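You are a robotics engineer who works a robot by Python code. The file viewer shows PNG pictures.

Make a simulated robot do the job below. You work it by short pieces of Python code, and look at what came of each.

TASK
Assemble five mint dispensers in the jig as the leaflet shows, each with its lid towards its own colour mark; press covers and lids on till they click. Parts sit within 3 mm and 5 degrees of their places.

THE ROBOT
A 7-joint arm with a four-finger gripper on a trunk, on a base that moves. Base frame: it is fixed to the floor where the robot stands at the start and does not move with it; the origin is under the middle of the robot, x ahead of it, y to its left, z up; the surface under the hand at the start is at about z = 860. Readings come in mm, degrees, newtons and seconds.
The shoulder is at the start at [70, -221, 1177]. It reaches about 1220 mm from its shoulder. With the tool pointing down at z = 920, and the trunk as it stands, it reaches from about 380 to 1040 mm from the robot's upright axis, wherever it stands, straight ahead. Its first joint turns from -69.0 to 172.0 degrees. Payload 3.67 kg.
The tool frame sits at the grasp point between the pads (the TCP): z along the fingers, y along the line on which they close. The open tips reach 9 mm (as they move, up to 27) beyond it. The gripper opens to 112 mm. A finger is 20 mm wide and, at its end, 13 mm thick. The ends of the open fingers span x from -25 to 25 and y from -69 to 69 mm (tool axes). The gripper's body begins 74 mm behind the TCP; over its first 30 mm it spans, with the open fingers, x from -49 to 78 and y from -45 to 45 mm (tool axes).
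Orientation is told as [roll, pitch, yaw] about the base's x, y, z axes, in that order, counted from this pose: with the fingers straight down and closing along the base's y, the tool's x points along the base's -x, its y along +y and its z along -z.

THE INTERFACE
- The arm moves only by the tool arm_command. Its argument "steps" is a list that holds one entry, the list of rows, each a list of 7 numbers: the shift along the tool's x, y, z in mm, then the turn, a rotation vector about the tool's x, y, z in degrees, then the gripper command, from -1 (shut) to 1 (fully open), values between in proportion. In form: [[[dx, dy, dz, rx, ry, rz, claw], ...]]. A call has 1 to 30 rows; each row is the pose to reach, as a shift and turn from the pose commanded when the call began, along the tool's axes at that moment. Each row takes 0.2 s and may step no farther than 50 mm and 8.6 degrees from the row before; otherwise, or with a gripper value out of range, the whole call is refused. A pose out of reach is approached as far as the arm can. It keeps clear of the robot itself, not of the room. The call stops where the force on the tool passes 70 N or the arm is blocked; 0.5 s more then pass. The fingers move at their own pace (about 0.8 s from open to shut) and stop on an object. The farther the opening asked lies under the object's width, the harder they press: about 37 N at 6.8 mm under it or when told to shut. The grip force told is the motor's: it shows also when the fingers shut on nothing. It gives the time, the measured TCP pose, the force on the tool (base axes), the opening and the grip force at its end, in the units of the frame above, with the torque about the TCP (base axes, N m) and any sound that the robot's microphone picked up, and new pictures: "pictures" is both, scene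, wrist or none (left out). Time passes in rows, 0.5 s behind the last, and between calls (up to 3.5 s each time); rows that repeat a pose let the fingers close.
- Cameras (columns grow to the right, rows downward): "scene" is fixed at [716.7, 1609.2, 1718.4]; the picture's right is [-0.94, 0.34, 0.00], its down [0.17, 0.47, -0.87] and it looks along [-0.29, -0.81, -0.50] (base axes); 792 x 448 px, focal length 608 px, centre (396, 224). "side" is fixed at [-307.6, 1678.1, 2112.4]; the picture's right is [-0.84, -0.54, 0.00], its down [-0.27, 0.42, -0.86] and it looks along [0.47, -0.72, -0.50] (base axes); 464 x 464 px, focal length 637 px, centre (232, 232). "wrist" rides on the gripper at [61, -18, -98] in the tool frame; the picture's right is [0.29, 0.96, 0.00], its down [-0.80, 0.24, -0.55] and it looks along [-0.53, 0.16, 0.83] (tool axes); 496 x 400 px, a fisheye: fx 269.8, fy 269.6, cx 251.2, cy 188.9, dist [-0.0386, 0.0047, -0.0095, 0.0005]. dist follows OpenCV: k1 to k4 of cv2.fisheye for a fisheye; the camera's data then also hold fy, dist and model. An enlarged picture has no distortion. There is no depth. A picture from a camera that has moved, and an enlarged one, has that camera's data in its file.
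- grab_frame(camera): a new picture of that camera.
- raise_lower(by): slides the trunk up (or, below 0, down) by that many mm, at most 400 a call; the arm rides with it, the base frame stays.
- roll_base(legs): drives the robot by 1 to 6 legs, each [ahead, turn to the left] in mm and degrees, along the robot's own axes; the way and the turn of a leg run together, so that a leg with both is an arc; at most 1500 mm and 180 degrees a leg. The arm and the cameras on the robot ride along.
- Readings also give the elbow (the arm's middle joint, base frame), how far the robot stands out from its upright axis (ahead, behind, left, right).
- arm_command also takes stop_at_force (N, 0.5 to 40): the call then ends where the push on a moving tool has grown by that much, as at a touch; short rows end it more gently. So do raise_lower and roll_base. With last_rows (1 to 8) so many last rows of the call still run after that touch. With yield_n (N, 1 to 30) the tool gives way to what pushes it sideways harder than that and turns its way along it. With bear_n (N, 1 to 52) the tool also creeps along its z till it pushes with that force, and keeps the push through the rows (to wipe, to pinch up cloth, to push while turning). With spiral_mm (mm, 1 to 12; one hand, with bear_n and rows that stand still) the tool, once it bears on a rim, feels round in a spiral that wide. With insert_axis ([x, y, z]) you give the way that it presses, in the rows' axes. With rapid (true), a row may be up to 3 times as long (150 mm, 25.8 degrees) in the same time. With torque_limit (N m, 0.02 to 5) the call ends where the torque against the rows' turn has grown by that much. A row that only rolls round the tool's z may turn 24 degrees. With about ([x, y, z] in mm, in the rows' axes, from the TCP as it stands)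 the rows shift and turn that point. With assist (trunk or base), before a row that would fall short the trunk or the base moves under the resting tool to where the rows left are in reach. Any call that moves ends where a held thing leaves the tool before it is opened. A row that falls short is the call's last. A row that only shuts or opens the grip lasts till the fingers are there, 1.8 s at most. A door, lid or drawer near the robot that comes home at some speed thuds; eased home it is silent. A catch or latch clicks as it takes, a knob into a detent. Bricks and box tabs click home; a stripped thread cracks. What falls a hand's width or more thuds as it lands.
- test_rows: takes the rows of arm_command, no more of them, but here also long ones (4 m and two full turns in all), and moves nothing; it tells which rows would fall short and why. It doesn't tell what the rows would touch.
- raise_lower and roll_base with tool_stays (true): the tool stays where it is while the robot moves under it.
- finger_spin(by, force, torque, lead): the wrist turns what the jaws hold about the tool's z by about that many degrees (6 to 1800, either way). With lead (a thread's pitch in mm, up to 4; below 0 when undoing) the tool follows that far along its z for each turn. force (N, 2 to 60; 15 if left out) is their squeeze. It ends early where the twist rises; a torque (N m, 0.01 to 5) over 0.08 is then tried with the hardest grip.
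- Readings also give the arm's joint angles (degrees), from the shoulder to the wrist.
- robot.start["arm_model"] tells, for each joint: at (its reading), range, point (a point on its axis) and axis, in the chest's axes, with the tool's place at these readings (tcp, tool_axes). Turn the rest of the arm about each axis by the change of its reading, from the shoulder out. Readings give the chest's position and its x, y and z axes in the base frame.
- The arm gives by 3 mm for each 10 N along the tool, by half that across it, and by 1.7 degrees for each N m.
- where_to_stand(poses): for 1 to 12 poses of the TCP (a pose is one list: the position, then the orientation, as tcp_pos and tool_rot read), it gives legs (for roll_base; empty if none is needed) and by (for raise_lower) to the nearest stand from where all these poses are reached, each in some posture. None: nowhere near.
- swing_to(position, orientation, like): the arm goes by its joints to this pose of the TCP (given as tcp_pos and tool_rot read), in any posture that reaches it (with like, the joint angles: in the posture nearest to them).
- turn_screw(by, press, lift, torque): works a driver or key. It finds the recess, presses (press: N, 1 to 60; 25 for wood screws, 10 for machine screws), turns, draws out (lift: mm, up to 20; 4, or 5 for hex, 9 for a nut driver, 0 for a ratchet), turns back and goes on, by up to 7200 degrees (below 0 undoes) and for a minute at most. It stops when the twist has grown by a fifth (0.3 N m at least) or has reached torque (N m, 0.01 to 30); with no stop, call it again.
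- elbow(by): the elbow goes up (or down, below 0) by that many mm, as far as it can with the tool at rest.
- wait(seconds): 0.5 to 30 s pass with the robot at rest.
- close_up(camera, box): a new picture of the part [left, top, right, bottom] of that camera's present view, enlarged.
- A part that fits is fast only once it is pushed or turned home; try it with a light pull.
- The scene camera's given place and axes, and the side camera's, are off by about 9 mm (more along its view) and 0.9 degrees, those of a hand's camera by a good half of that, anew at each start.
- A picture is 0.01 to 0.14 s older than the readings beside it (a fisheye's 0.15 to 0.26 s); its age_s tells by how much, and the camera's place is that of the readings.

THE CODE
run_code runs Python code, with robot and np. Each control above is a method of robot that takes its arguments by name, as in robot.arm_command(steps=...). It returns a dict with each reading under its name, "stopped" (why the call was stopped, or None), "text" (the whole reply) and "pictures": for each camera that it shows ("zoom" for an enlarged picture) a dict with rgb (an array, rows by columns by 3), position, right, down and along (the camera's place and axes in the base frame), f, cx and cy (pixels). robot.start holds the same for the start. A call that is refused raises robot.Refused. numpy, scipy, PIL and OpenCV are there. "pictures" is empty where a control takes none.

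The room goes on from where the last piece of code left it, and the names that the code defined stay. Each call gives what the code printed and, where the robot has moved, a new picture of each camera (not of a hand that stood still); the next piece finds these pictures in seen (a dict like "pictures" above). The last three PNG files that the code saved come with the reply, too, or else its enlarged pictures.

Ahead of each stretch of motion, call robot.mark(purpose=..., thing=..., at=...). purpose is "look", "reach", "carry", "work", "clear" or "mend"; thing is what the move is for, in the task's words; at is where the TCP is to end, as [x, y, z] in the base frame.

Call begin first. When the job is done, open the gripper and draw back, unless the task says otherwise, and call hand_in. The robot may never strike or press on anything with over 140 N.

Request:
begin()

```text
The code runs in /workdir/runs/start0.
clock: 0.0
tcp_pos: [708.7, -523.6, 1138.1]
tool_rot: [0.1, 0.0, -0.1]
force: [0.4, 0.1, -0.2]
ft_torque: [-0.01, 0.01, 0.0]
grip_width: 111.9
grasp_force: 0.0
joint angles: [150.3, 8.2, -26.3, 95.2, 7.6, -54.9, -31.2]
elbow: [351.0, -311.3, 1603.9]
trunk travel left (down, up): [-625.0, 215.0]
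robot x, y, heading: [1.3, 1.0, 0.4]
stands out: [777.0, 280.0, 300.0, 601.0]
chest position: [1.0, 0.3, 1177.5]
chest axes: [[1.0, 0.0, -0.0002], [0.0, 1.0, 0.0004], [0.0002, -0.0004, 1.0]]
at 0 s; pictures: scene, wrist, side
```

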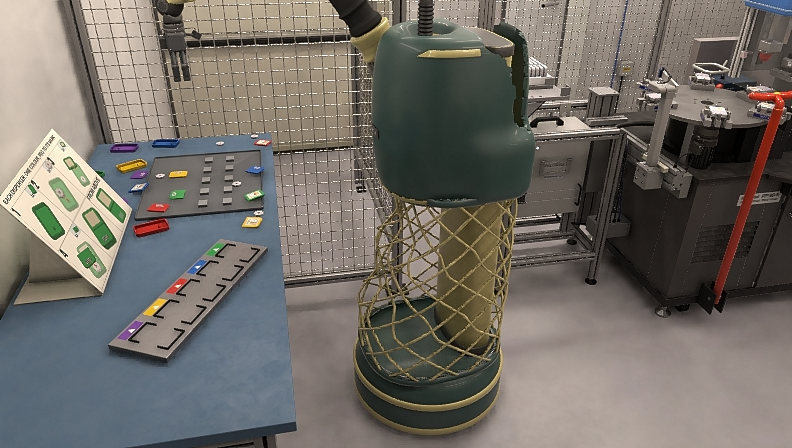

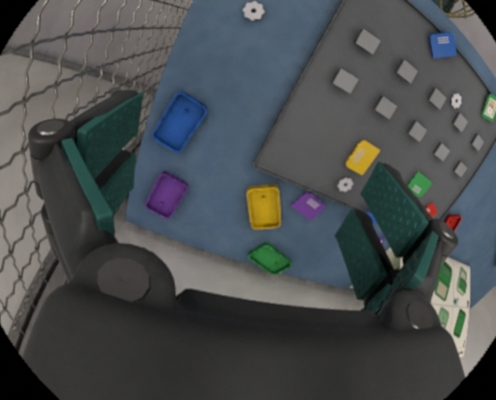

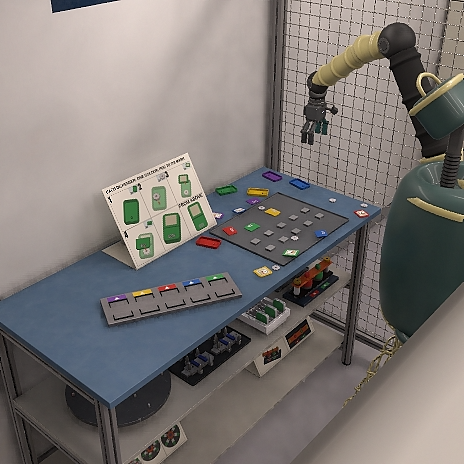

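```python
from PIL import Image
import cv2, json
def save(p,name,scale=1):
    im=Image.fromarray(p['rgb'])
    if scale!=1: im=im.resize((int(im.width*scale),int(im.height*scale)),Image.LANCZOS)
    im.save(name)
print({k:v for k,v in robot.start.items() if k not in('pictures','text')})
for k,p in robot.start['pictures'].items(): print(k,{a:b for a,b in p.items() if a!='rgb'})
r=robot.close_up(camera='side',box=[98,145,222,269]); z1=r['pictures']['zoom']; print(z1['rgb'].shape,{a:b for a,b in z1.items() if a!='rgb'})
r=robot.close_up(camera='scene',box=[0,120,150,310]); z2=r['pictures']['zoom']; print(z2['rgb'].shape)
r=robot.close_up(camera='scene',box=[95,120,285,245]); z3=r['pictures']['zoom']; print(z3['rgb'].shape)
```

```text
{'stopped': None, 'clock': 0.0, 'tcp_pos': [708.7, -523.6, 1138.1], 'tool_rot': [0.1, 0.0, -0.1], 'force': [0.4, 0.1, -0.2], 'ft_torque': [-0.01, 0.01, 0.0], 'grip_width': 111.9, 'grasp_force': 0.0, 'joint angles': [150.3, 8.2, -26.3, 95.2, 7.6, -54.9, -31.2], 'elbow': [351.0, -311.3, 1603.9], 'trunk travel left (down, up)': [-625.0, 215.0], 'robot x, y, heading': [1.3, 1.0, 0.4], 'stands out': [777.0, 280.0, 300.0, 601.0], 'chest position': [1.0, 0.3, 1177.5], 'chest axes': [[1.0, 0.0, -0.0002], [0.0, 1.0, 0.0004], [0.0002, -0.0004, 1.0]], 'arm_model': {'at': [150.33, 8.23, -26.34, 95.18, 7.59, -54.94, -31.21], 'range': [[-66.0, 170.0], [-23.0, 147.0], [-147.0, 147.0], [2.0, 144.0], [-164.0, 164.0], [-115.0, 115.0], [-172.0, 172.0]], 'point': [[69.8, -135.7, 0.2], [69.8, -221.0, 0.2], [146.2, -243.2, 134.4], [351.8, -311.3, 429.2], [479.6, -383.2, 370.7], [708.1, -521.8, 183.3], [708.1, -521.8, 128.3]], 'axis': [[0.0, -1.0, 0.0004], [0.869, -0.0002, -0.4949], [0.4898, -0.1428, 0.8601], [0.4491, 0.8869, -0.1085], [0.7001, -0.4247, -0.574], [-0.5185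, -0.8551, 0.0003], [0.0003, -0.0005, -1.0]], 'slides': [False, False, False, False, False, False, False], 'tcp': [708.2, -521.9, -38.2], 'tool_axes': [[-1.0, 0.0003, -0.0003], [0.0003, 1.0, -0.0005], [0.0003, -0.0005, -1.0]]}}
scene {'position': array([ 716.7, 1609.2, 1718.4]), 'right': array([-0.9415,  0.337 ,  0.    ]), 'down': array([ 0.1688,  0.4716, -0.8655]), 'along': array([-0.2917, -0.8149, -0.5009]), 'f': 607.8, 'cx': 396.0, 'cy': 224.0, 'age_s': 0.021}
wrist {'position': array([ 647.7, -541. , 1235.3]), 'right': array([-0.2885,  0.9575, -0.0013]), 'down': array([0.7973, 0.241 , 0.5534]), 'along': array([ 0.5301,  0.1587, -0.833 ]), 'f': 269.8, 'cx': 251.2, 'cy': 188.9, 'fy': 269.6, 'dist': array([-0.0386,  0.0047, -0.0095,  0.0005]), 'model': 'fisheye', 'age_s': 0.251}
side {'position': array([-307.6, 1678.1, 2112.4]), 'right': array([-0.8389, -0.5442,  0.    ]), 'down': array([-0.2742,  0.4227, -0.8638]), 'along': array([ 0.4701, -0.7247, -0.5038]), 'f': 637.4, 'cx': 232.0, 'cy': 232.0, 'age_s': 0.017}
(464, 464, 3) {'position': array([-307.6, 1678.1, 2112.4]), 'right': array([-0.8389, -0.5442,  0.    ]), 'down': array([-0.2742,  0.4227, -0.8638]), 'along': array([ 0.4701, -0.7247, -0.5038]), 'f': 2385.2, 'cx': 501.4, 'cy': 325.5, 'age_s': 0.017}
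(448, 792, 3)
(448, 792, 3)
at 0 s; pictures: 002_zoom.png, 003_zoom.png, 004_zoom.png
```

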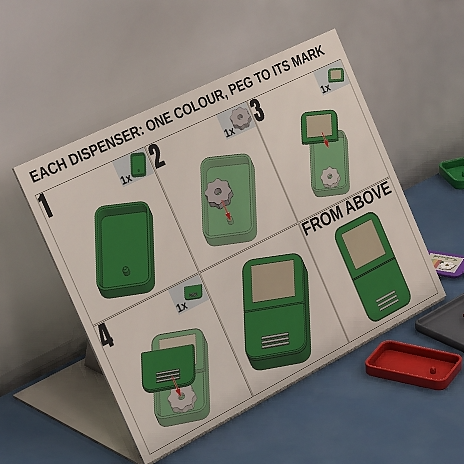

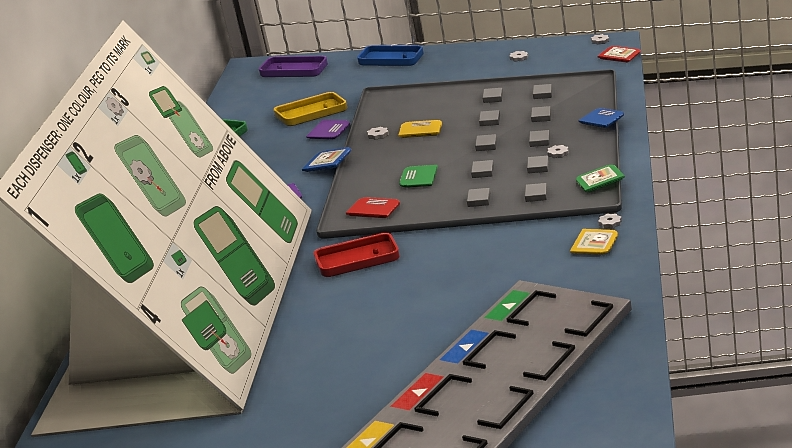

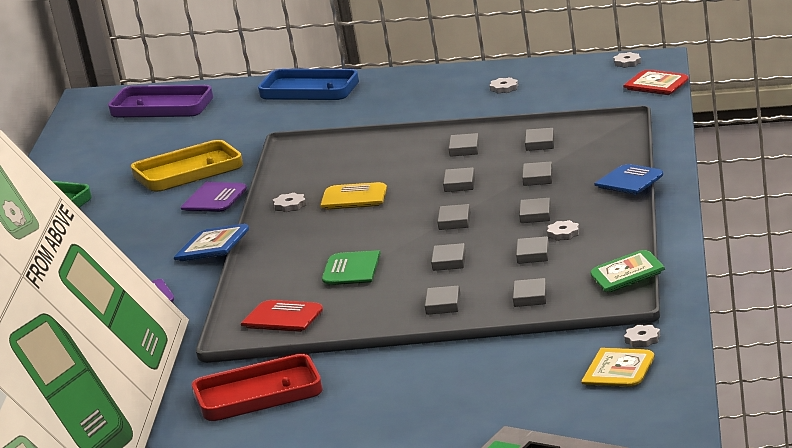

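```python
r=robot.close_up(camera='side',box=[120,160,190,230]); save(r['pictures']['zoom'],'a.png',2)
r=robot.close_up(camera='side',box=[130,200,210,275]); save(r['pictures']['zoom'],'b.png',2)
r=robot.close_up(camera='side',box=[90,235,250,350]); save(r['pictures']['zoom'],'c.png',2)
```

```text
at 0 s; pictures: a.png, b.png, c.png
```

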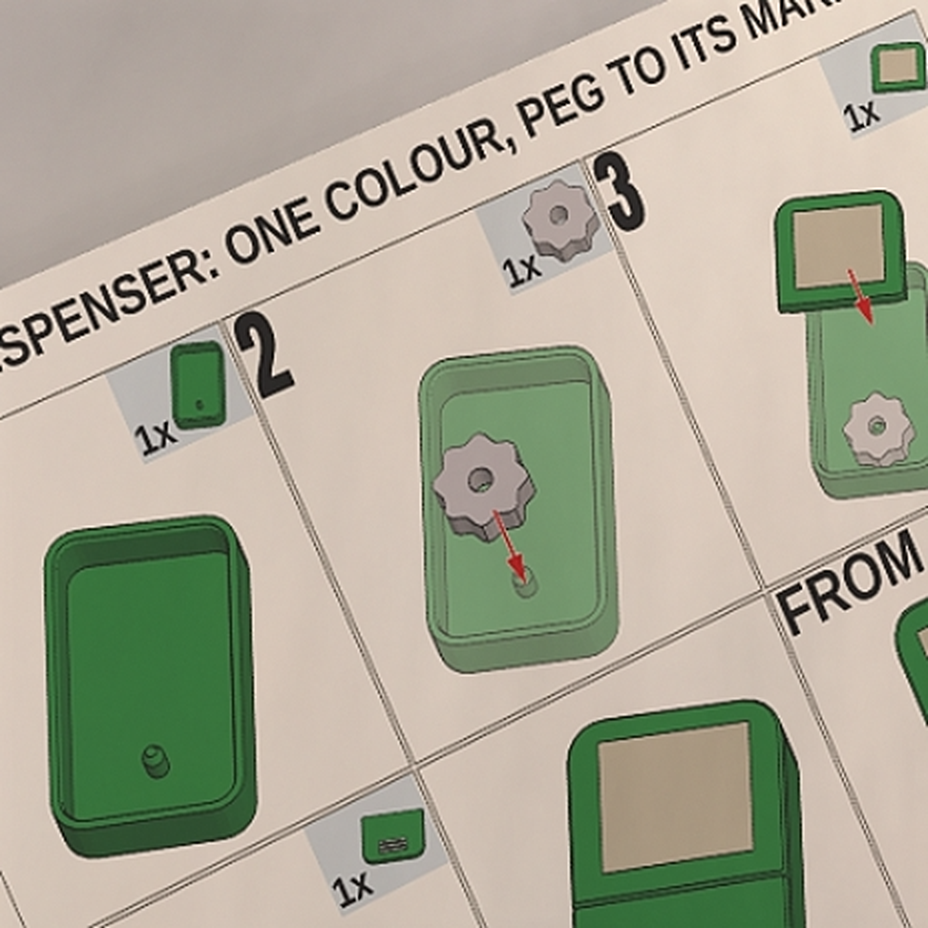

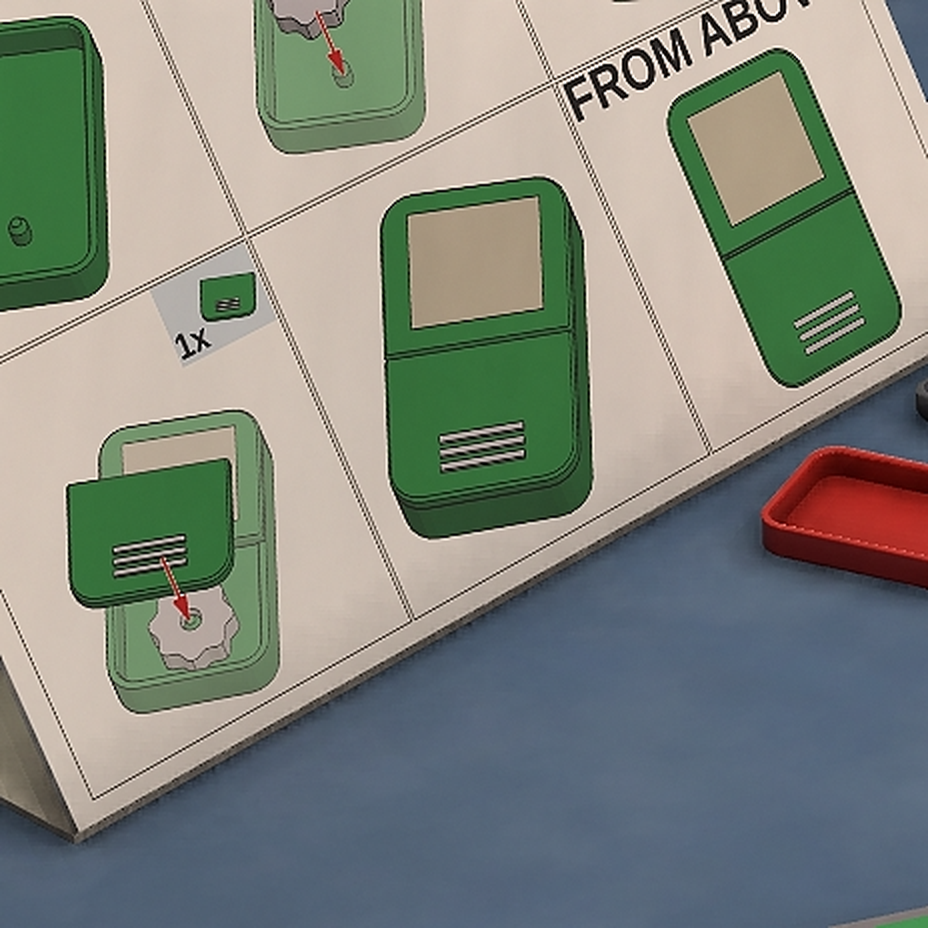

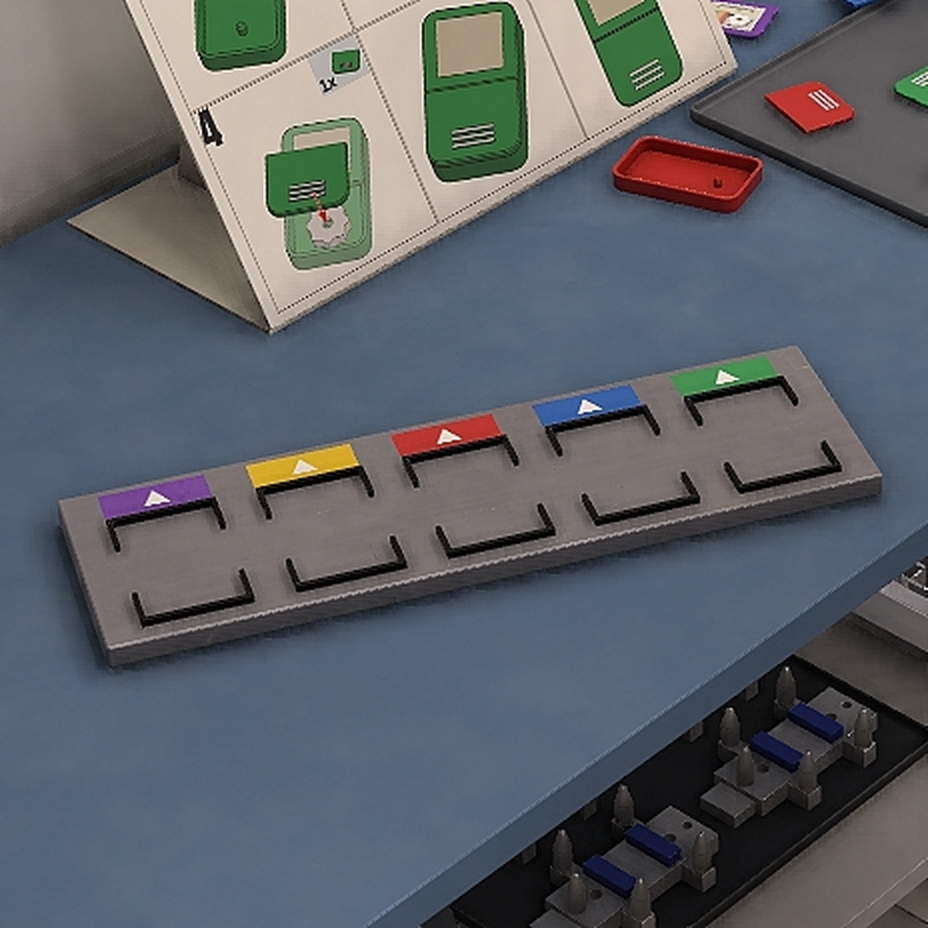

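```python
r=robot.close_up(camera='side',box=[190,160,290,260]); S1=r['pictures']['zoom']; save(S1,'a.png',2)
r=robot.close_up(camera='side',box=[280,165,385,270]); S2=r['pictures']['zoom']; save(S2,'b.png',2)
r=robot.close_up(camera='side',box=[220,205,320,305]); S3=r['pictures']['zoom']; save(S3,'c.png',2)
```

```text
at 0 s; pictures: a.png, b.png, c.png
```

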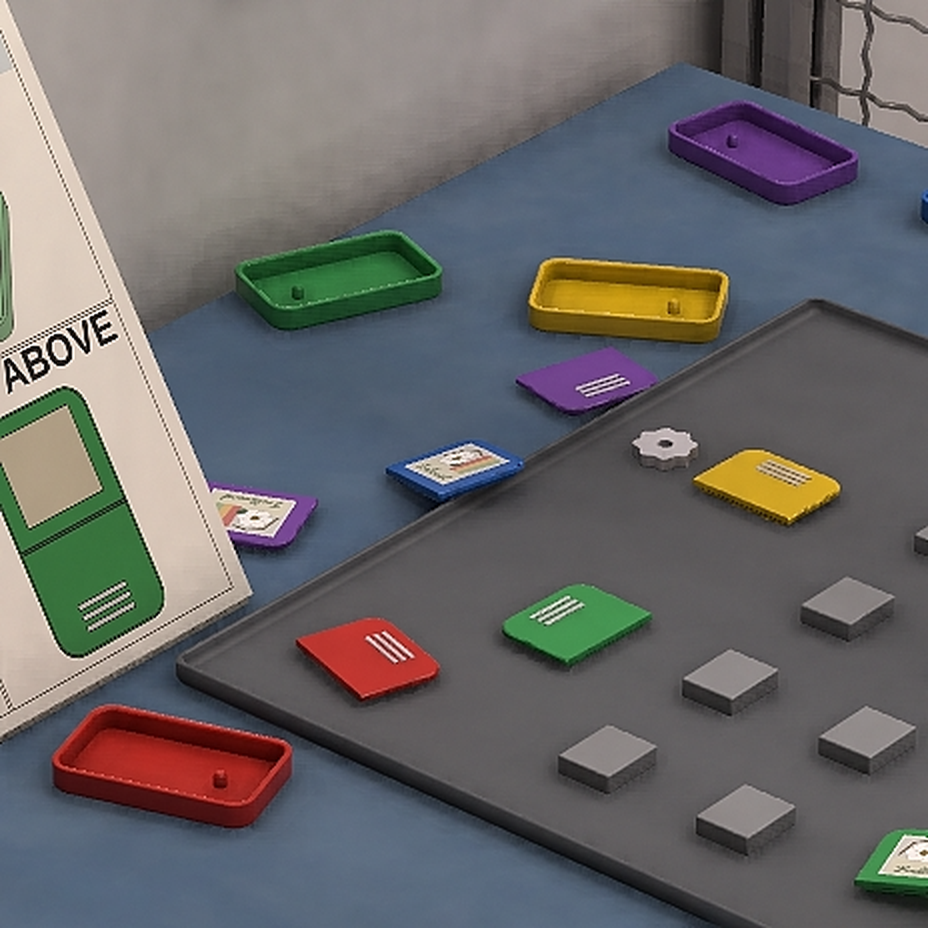

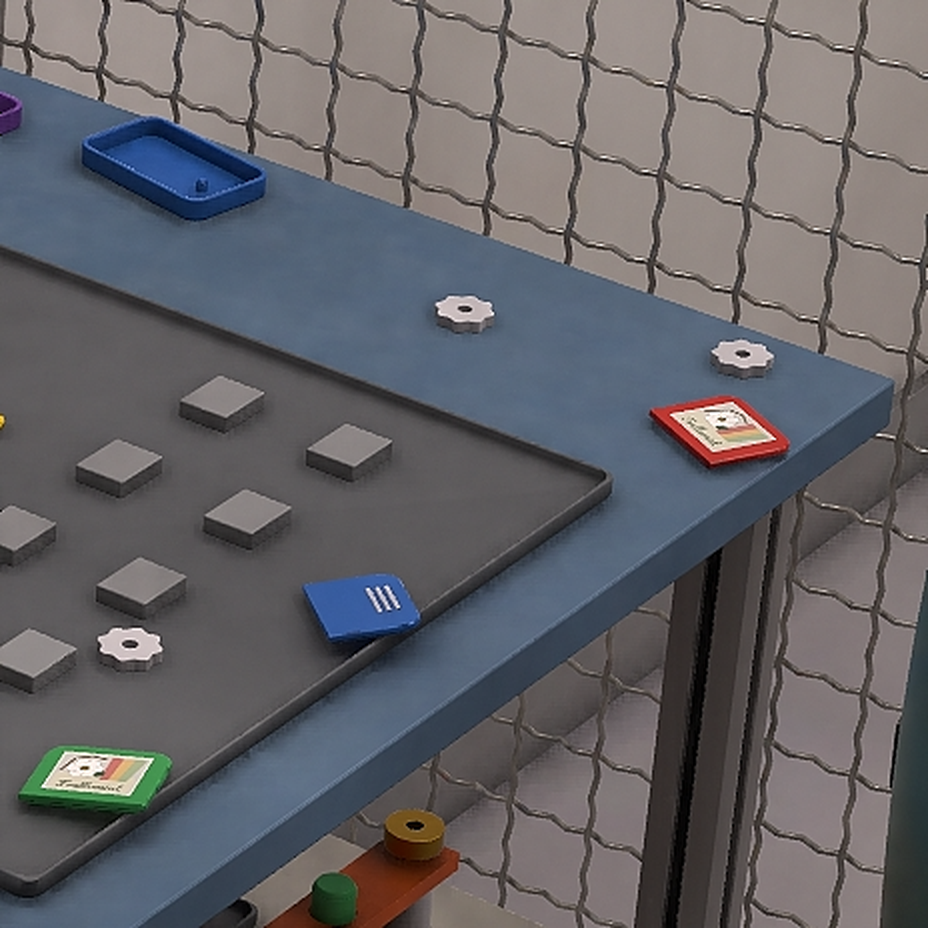

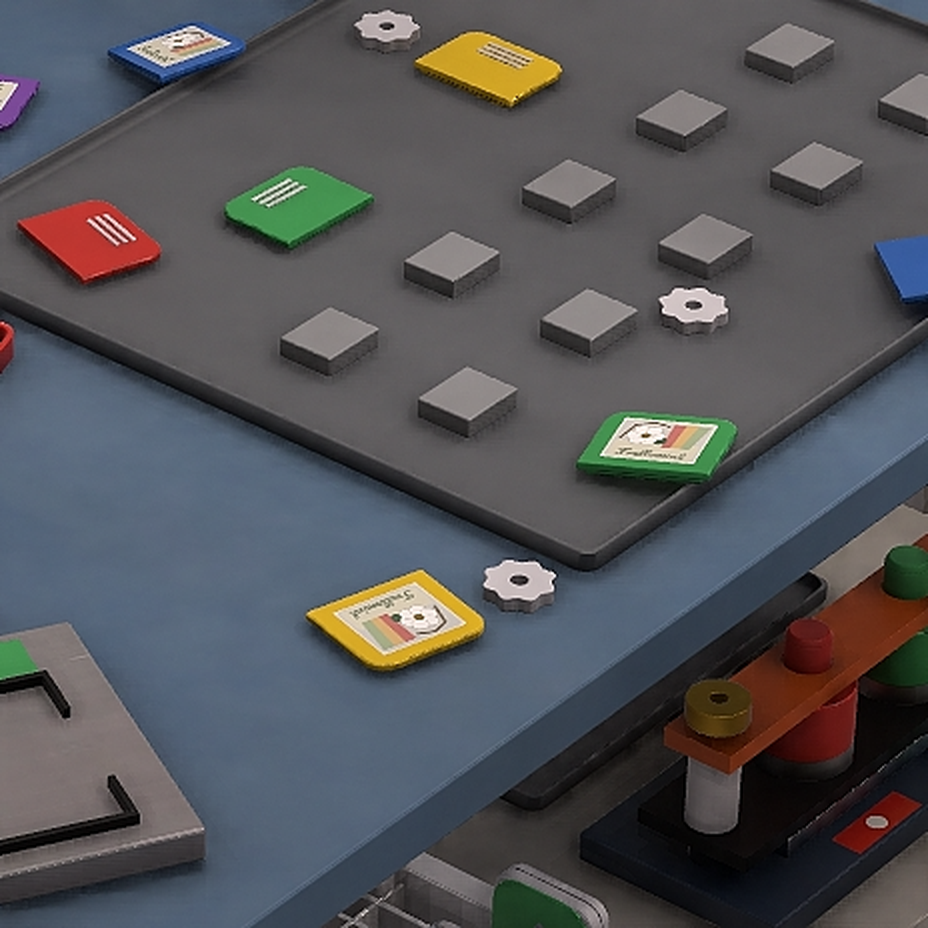

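```python
r=robot.close_up(camera='wrist',box=[130,70,330,290]); W1=r['pictures']['zoom']; save(W1,'a.png',2)
print({a:b for a,b in W1.items() if a!='rgb'},W1['rgb'].shape)
r=robot.close_up(camera='wrist',box=[300,10,496,240]); W2=r['pictures']['zoom']; save(W2,'b.png',2)
print({a:b for a,b in W2.items() if a!='rgb'})
r=robot.grab_frame(camera='wrist'); W0=r['pictures']['wrist']; save(W0,'c.png',2)
```

```text
{'position': array([ 647.7, -541. , 1235.3]), 'right': array([-0.2885,  0.9575, -0.0013]), 'down': array([0.7973, 0.241 , 0.5534]), 'along': array([ 0.5301,  0.1587, -0.833 ]), 'f': 520.5, 'cx': 300.8, 'cy': 271.0, 'age_s': 0.251} (496, 496, 3)
{'position': array([ 647.7, -541. , 1235.3]), 'right': array([-0.2885,  0.9575, -0.0013]), 'down': array([0.7973, 0.241 , 0.5534]), 'along': array([ 0.5301,  0.1587, -0.833 ]), 'f': 203.3, 'cx': 59.8, 'cy': 435.8, 'age_s': 0.251}
at 0 s; pictures: a.png, b.png, c.png
```

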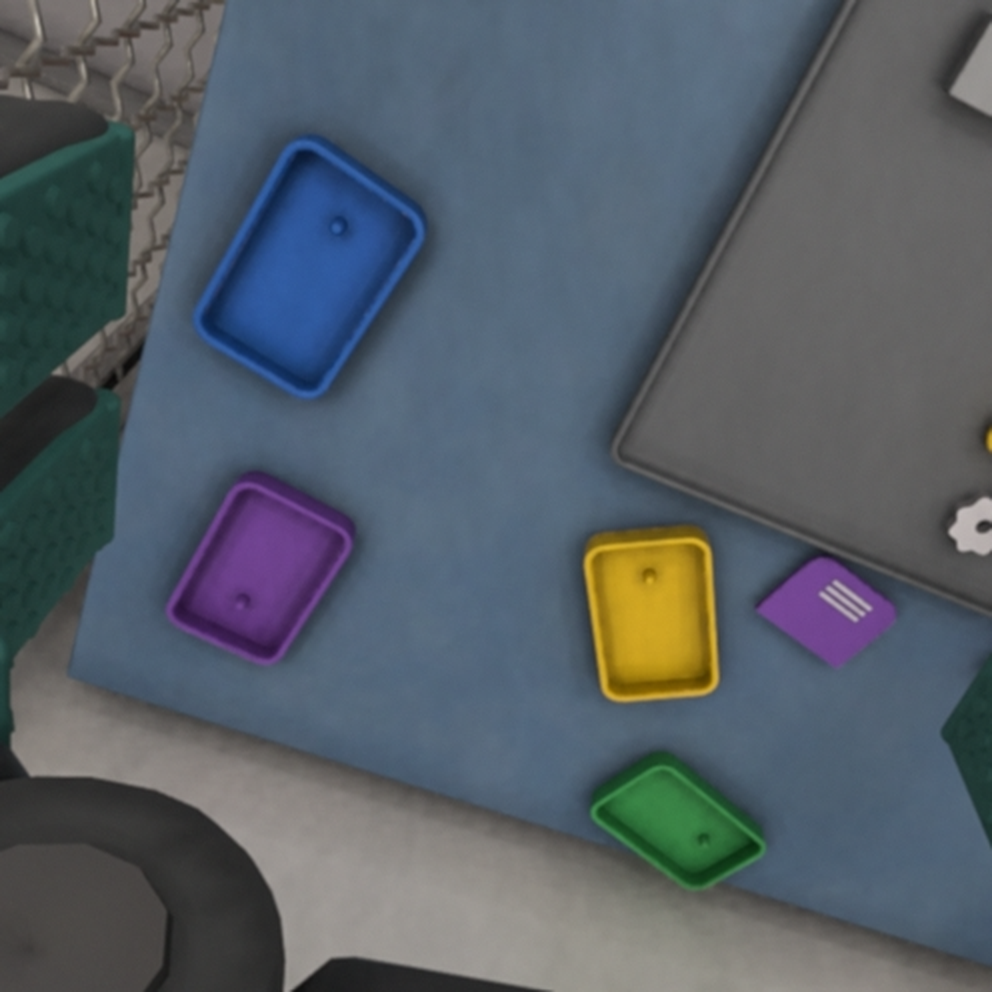

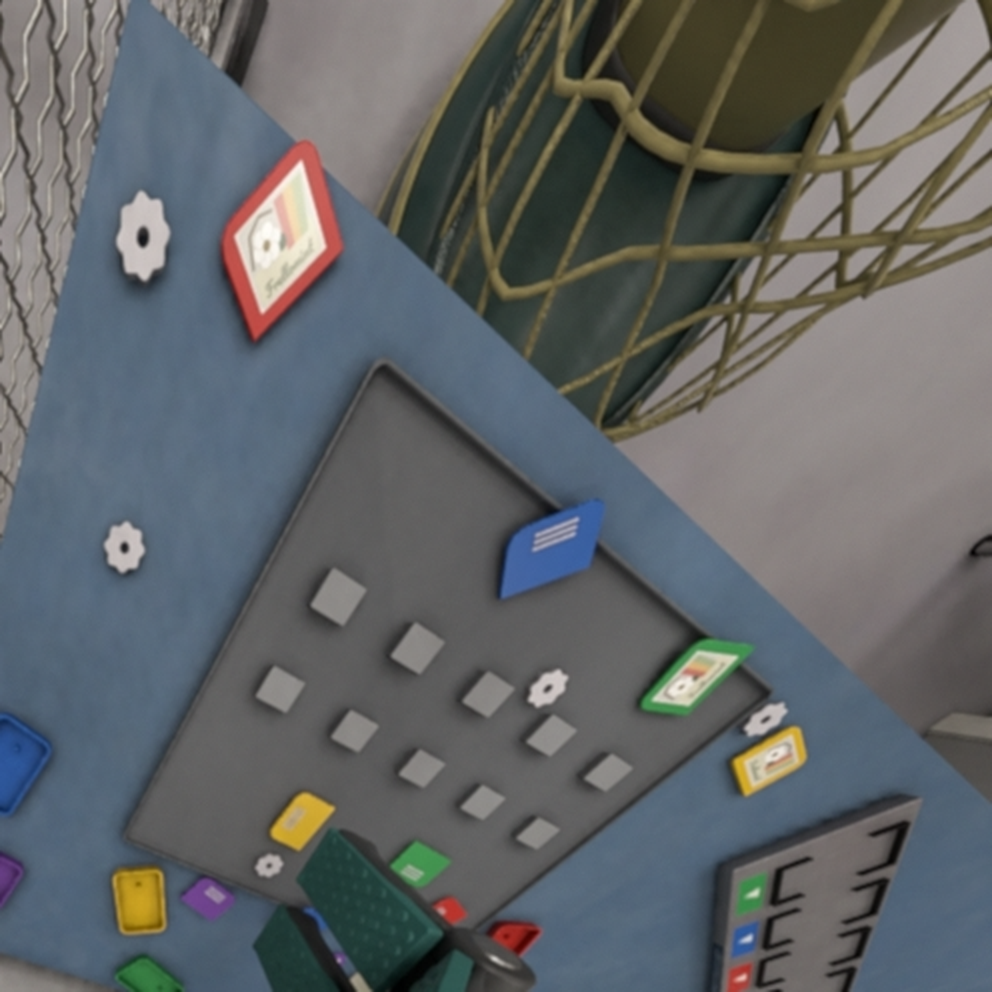

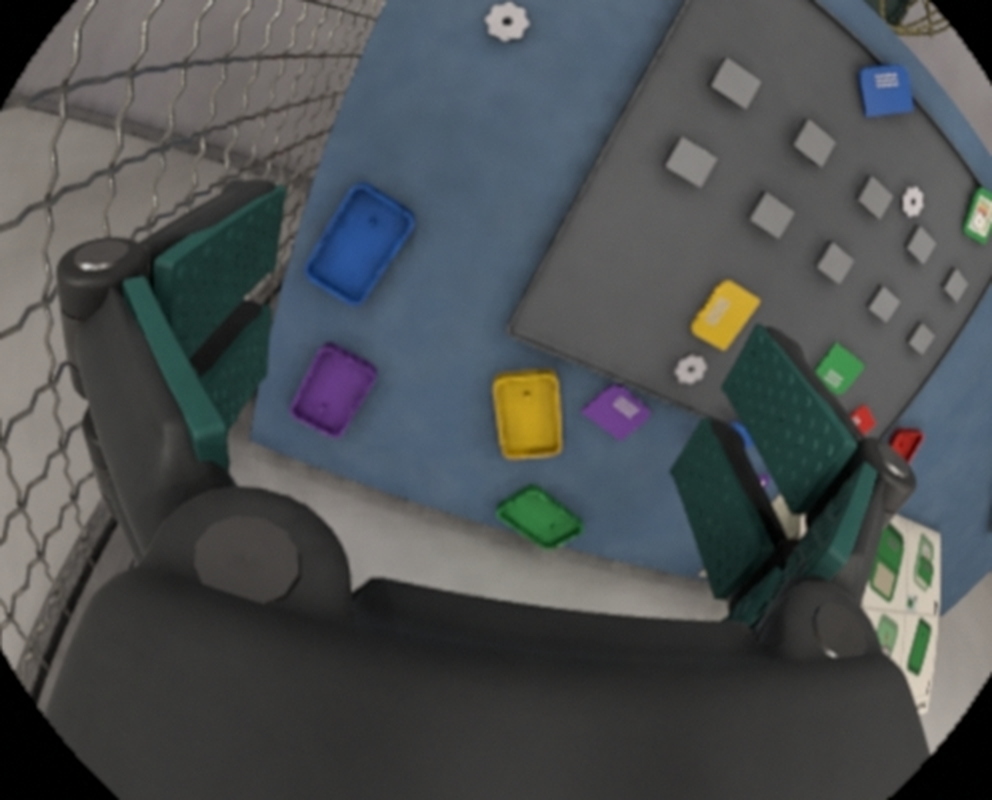

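```python
r=robot.close_up(camera='side',box=[280,75,357,152]); G1=r['pictures']['zoom']; save(G1,'a.png',2)
r=robot.close_up(camera='scene',box=[110,0,250,90]); G2=r['pictures']['zoom']; save(G2,'b.png',1.5)
r=robot.close_up(camera='scene',box=[95,225,275,370]); J2=r['pictures']['zoom']; save(J2,'c.png',1.5)
```

```text
at 0 s; pictures: a.png, b.png, c.png
```

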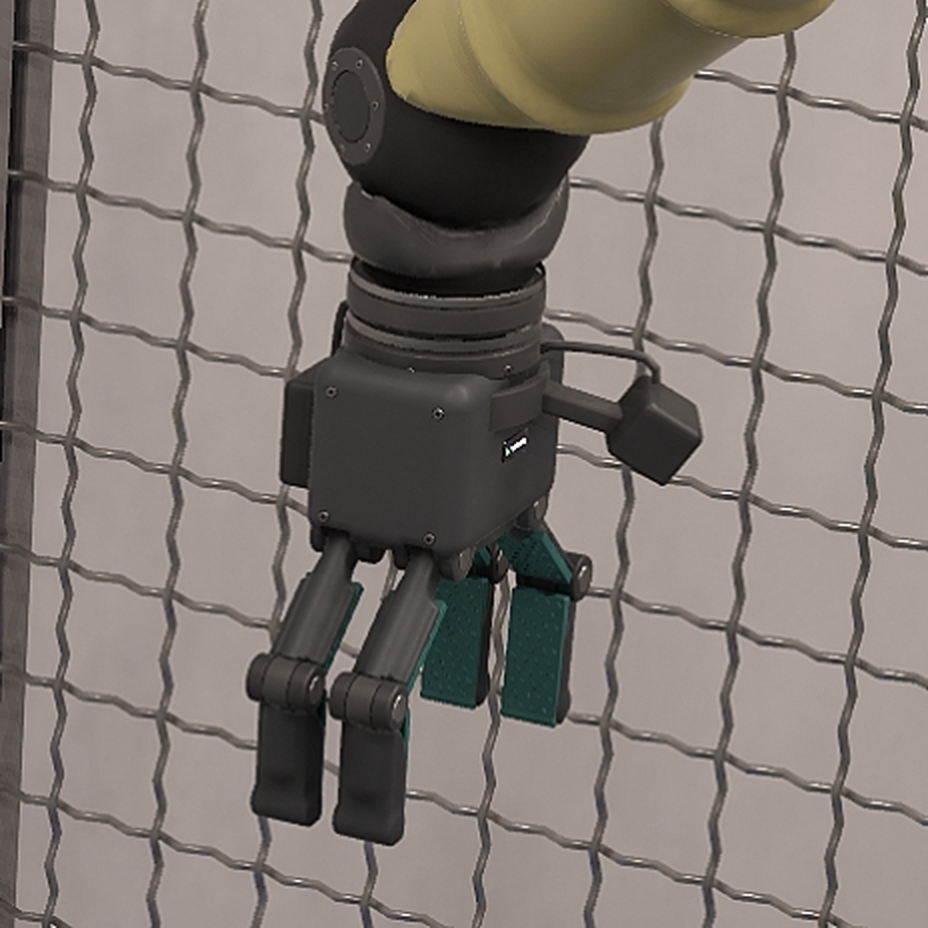

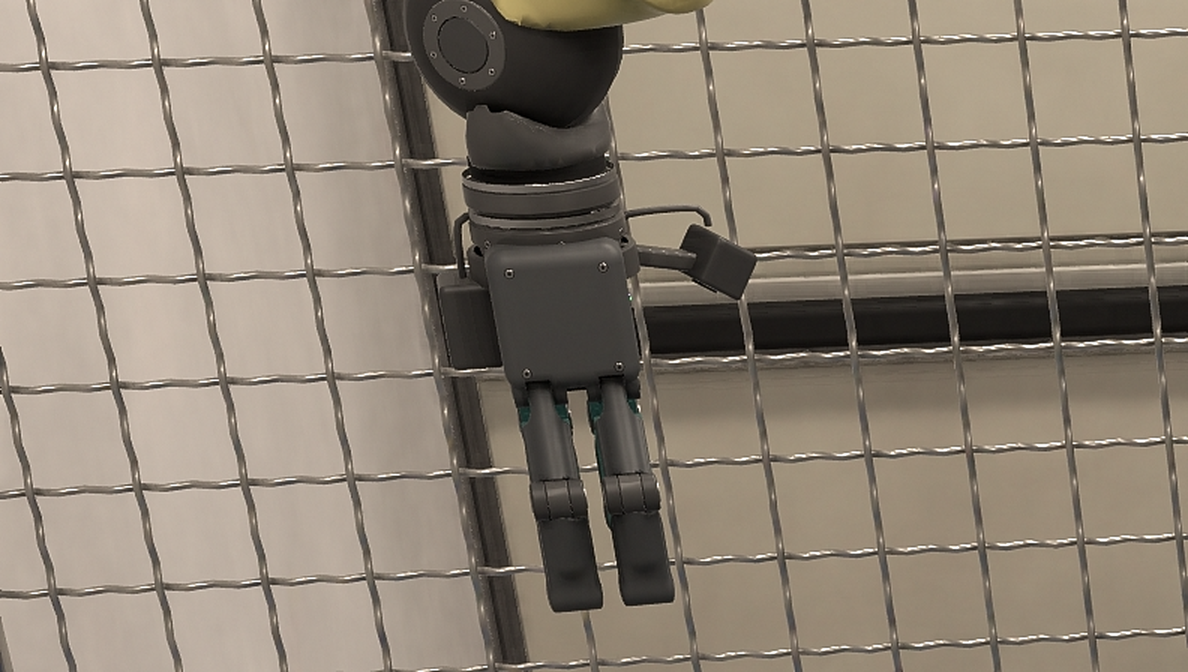

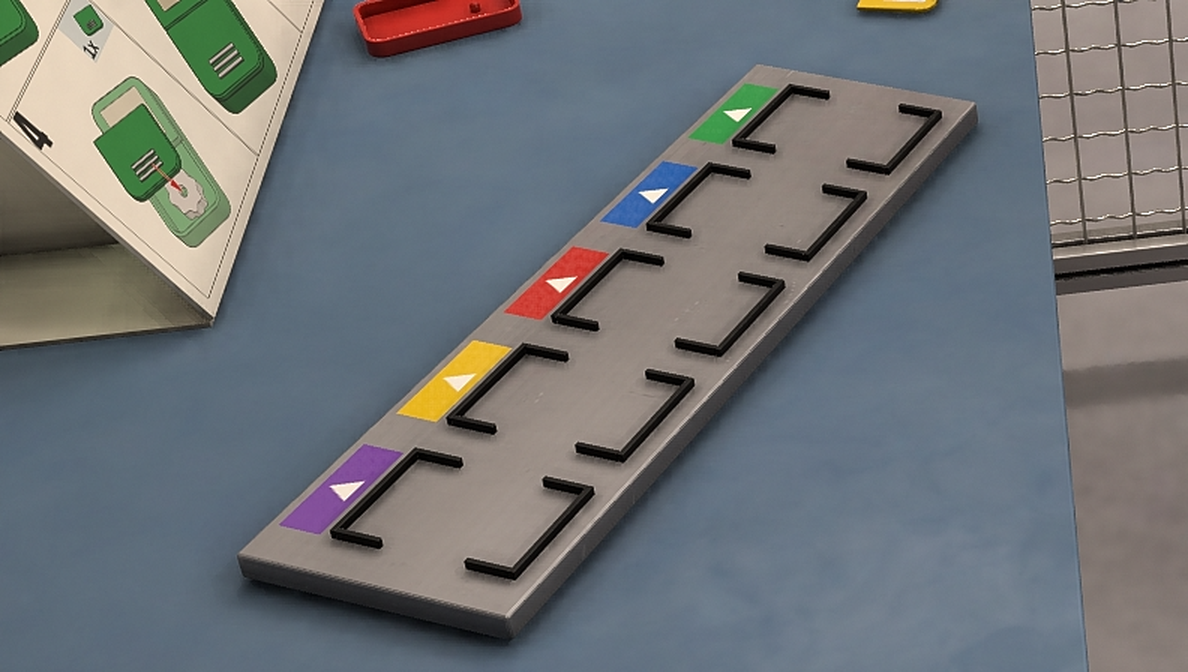

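```python
from scipy.spatial.transform import Rotation as Rot
from scipy.optimize import least_squares
import pickle, os
np.set_printoptions(precision=2,suppress=True,linewidth=160)
def camR(p):
    M=np.array([p['right'],p['down'],p['along']],float).T
    U,_,Vt=np.linalg.svd(M); return U@Vt
def proj(p,X,R=None,C=None):
    R=camR(p) if R is None else R; C=np.asarray(p['position']) if C is None else C
    Y=(np.asarray(X,float)-C)@R
    if p.get('model')=='fisheye':
        r=np.hypot(Y[...,0],Y[...,1]); th=np.arctan2(r,Y[...,2]); k=p['dist']
        td=th*(1+k[0]*th**2+k[1]*th**4+k[2]*th**6+k[3]*th**8); s=td/np.maximum(r,1e-9)
        return np.stack([p['f']*Y[...,0]*s+p['cx'],p['fy']*Y[...,1]*s+p['cy']],-1)
    return np.stack([p['f']*Y[...,0]/Y[...,2]+p['cx'],p['f']*Y[...,1]/Y[...,2]+p['cy']],-1)
def rayc(p,uv):
    uv=np.asarray(uv,float)
    if p.get('model')=='fisheye':
        x=(uv[...,0]-p['cx'])/p['f']; y=(uv[...,1]-p['cy'])/p['fy']; td=np.hypot(x,y); th=td.copy(); k=p['dist']
        for i in range(30): th=td/(1+k[0]*th**2+k[1]*th**4+k[2]*th**6+k[3]*th**8)
        s=np.sin(th)/np.maximum(td,1e-9); d=np.stack([x*s,y*s,np.cos(th)],-1)
    else:
        d=np.stack([(uv[...,0]-p['cx'])/p['f'],(uv[...,1]-p['cy'])/p['f'],np.ones(uv.shape[:-1])],-1); d=d/np.linalg.norm(d,axis=-1,keepdims=True)
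    return d
def onz(p,uv,z):
    d=rayc(p,uv)@camR(p).T; C=np.asarray(p['position']); t=(z-C[2])/d[...,2]
    return C+d*t[...,None]
# hand-picked features (pixels in the enlarged-by-2 files)
obs=[]
def add(cam,p,s,**pts):
    for n,uv in pts.items(): obs.append((cam,p,n,np.array(uv,float)/s))
add('side',S1,2,w_tray=(665,443),a3=(848,599),a4=(730,673),a5=(607,751),b4=(867,731),b5=(745,810),tc_far=(684,64),pegP=(733,137),pegY=(674,301),pegG=(298,288),pegR=(221,773))
add('side',S2,2,w1=(465,309),w2=(743,353),w3=(130,644),a1=(222,396),a2=(119,461),b1=(349,445),b2=(247,511),b3=(141,580),tc_near=(894,382),pegB=(202,181))
add('side',S3,2,w4=(519,580),jg1=(68,624),jg2=(204,829),w3=(693,305),b5=(467,394),a5=(329,333))
add('scene',z3,1,w_tray=(289,200),w1=(504,83),w2=(627,58),w3=(563,228),w4=(643,333),a1=(464,141),a2=(459,176),a3=(454,212),a4=(448,252),a5=(442,295),b1=(540,135),b2=(537,170),b3=(535,206),b4=(532,246),b5=(530,288),tc_far=(66,89),tc_near=(687,47),pegR=(286,379),pegY=(210,156),pegP=(140,99),pegB=(329,83))
add('scene',J2,1.5,jg1=(757,65),jg2=(976,103))
add('wrist',W2,2,w2=(143,236),w1=(124,547),w3=(548,688),w4=(765,718),w_tray=(269,865),b1=(338,596),b2=(418,647),b3=(489,693),b4=(552,734),b5=(609,771),a1=(281,688),a2=(355,730),a3=(422,767),a4=(483,800),a5=(538,831),tc_near=(133,-2),jg1=(728,864),jg2=(922,799))
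add('wrist',W1,2,pegB=(338,226),pegP=(242,602),pegY=(650,575),pegG=(703,839),tc_far=(68,676),w_tray=(984,526))
names=sorted(set(o[2] for o in obs))
X0=np.array([onz([o for o in obs if o[2]==n][0][1],[o for o in obs if o[2]==n][0][3],868) for n in names])
cams=['side','scene','wrist']
def res(x,full=False):
    out=[]; X=x[18:].reshape(-1,3)
    for cam,p,n,uv in obs:
        c=x[cams.index(cam)*6:][:6]
        R=Rot.from_rotvec(np.radians(c[3:])).as_matrix()@camR(p)
        out+=list((proj(p,X[names.index(n)],R,p['position']+c[:3])-uv)/0.6)
    if full: return np.array(out).reshape(-1,2)*0.6
    for i,c in enumerate(cams):
        s=(3,0.3) if c=='wrist' else (6,0.55)
        out+=list(x[i*6:i*6+3]/s[0])+list(x[i*6+3:i*6+6]/s[1])
    ped=[X[names.index(n),2] for n in names if n[0] in 'ab']
    out+=list((np.array(ped)-np.mean(ped))/0.3)
    out+=[(X[names.index('tc_far'),2]-X[names.index('tc_near'),2])/0.5,(X[names.index('tc_near'),2]-860)/3]
    pg=[X[names.index(n),2] for n in names if n.startswith('peg')]; out+=list((np.array(pg)-np.mean(pg))/0.5)
    pg=[X[names.index(n),2] for n in ['w1','w2','w4']]; out+=list((np.array(pg)-np.mean(pg))/0.3)
    return np.array(out)
sol=least_squares(res,np.r_[np.zeros(18),X0.ravel()],loss='soft_l1')
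print(sol.x[:18].reshape(3,6)); XX=dict(zip(names,sol.x[18:].reshape(-1,3)))
for n in names: print(n,XX[n])
rr=res(sol.x,True); print(np.sqrt((rr**2).mean()),[(o[0],o[2],e) for o,e in zip(obs,rr) if np.abs(e).max()>1.0])
```

```text
[[-3.4  -1.24 -9.38  0.1   0.19 -0.26]
 [ 3.08  0.95  0.15 -0.    0.54 -0.16]
 [ 0.05  0.07  4.28  0.09  0.29  0.03]]
a1 [ 664.95 -394.68  873.24]
a2 [ 676.23 -315.27  873.15]
a3 [ 687.29 -236.87  873.36]
a4 [ 698.59 -157.35  873.32]
a5 [709.65 -77.7  873.21]
b1 [ 595.67 -385.09  873.22]
b2 [ 607.08 -305.46  873.22]
b3 [ 617.99 -226.24  873.35]
b4 [ 629.31 -147.02  873.27]
b5 [640.14 -67.5  873.31]
jg1 [683.59 153.05 873.19]
jg2 [571.88 238.3  875.89]
pegB [ 779.99 -598.53  867.68]
pegG [1046.99 -363.54  867.13]
pegP [ 958.42 -613.27  867.75]
pegR [834.77  13.83 867.58]
pegY [ 892.39 -444.41  868.08]
tc_far [1032.1  -689.96  858.78]
tc_near [ 420.33 -602.26  858.65]
w1 [ 613.56 -546.9   866.31]
w2 [ 484.94 -576.27  866.43]
w3 [ 599.3  -180.28  870.37]
w4 [562.62  28.1  866.44]
w_tray [ 824.92 -318.89  870.28]
0.42345970167258234 [('side', 'tc_far', array([-1.19, -0.18])), ('scene', 'tc_near', array([-1.13,  1.43])), ('wrist', 'jg1', array([0.32, 1.1 ])), ('wrist', 'jg2', array([-0.05, -1.96])), ('wrist', 'tc_far', array([-0.05, -1.67])), ('wrist', 'w_tray', array([ 0.09, -1.36]))]
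at 0 s; pictures: none, as the robot has not moved
```

```python
CORR={c:sol.x[i*6:i*6+6].copy() for i,c in enumerate(cams)}
def fixcam(p,cam):
    q=dict(p); c=CORR[cam]; R=Rot.from_rotvec(np.radians(c[3:])).as_matrix()@camR(p)
    q['right'],q['down'],q['along']=R.T; q['position']=np.asarray(p['position'])+c[:3]; return q
def ortho(p,cx,cy,z,half,ppm=5,grid=10,ang=0,halfy=None,lab=True):
    # picture: up = +x (turned by ang), right = -y
    halfy=halfy or half
    n=int(2*half*ppm); m=int(2*halfy*ppm)
    a=half-(np.arange(n)+.5)/ppm; b=halfy-(np.arange(m)+.5)/ppm
    A,B=np.meshgrid(a,b,indexing='ij'); c,s=np.cos(np.radians(ang)),np.sin(np.radians(ang))
    P=np.stack([cx+c*A-s*B,cy+s*A+c*B,np.full_like(A,z)],-1)
    uv=proj(p,P)-0.5
    im=cv2.remap(p['rgb'],uv[...,0].astype('f4'),uv[...,1].astype('f4'),cv2.INTER_CUBIC)
    im=np.ascontiguousarray(im)
    if grid:
        ov=im.copy()
        ox,oy=(cx,cy) if ang==0 else (0,0)
        for g in np.arange(np.ceil((ox-half)/grid)*grid,ox+half,grid):
            r=int((half-(g-ox))*ppm); cv2.line(ov,(0,r),(m,r),(255,255,255),1)
            if lab: cv2.putText(im,str(int(g)),(2,r-2),0,0.4,(255,255,0),1); cv2.putText(ov,str(int(g)),(2,r-2),0,0.4,(255,255,0),1)
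        for g in np.arange(np.ceil((oy-halfy)/grid)*grid,oy+halfy,grid):
            r=int((halfy-(g-oy))*ppm); cv2.line(ov,(r,0),(r,n),(255,255,255),1)
            if lab: cv2.putText(im,str(int(g)),(r+2,12),0,0.4,(255,255,0),1); cv2.putText(ov,str(int(g)),(r+2,12),0,0.4,(255,255,0),1)
        im=cv2.addWeighted(ov,0.25,im,0.75,0)
    return im
def sv(im,name): Image.fromarray(im).save(name)
r=robot.close_up(camera='side',box=[90,130,400,340]); SA=fixcam(r['pictures']['zoom'],'side')
r=robot.close_up(camera='scene',box=[0,120,290,370]); CA=fixcam(r['pictures']['zoom'],'scene')
sv(ortho(SA,780,-20,865,400,1.0,50,halfy=720),'a.png')
sv(ortho(CA,780,-20,865,400,1.0,50,halfy=720),'b.png')
sv(ortho(fixcam(W1,'wrist'),880,-480,873,210,2.5,20,halfy=210),'c.png')
```

```text
at 0 s; pictures: a.png, b.png, c.png
```

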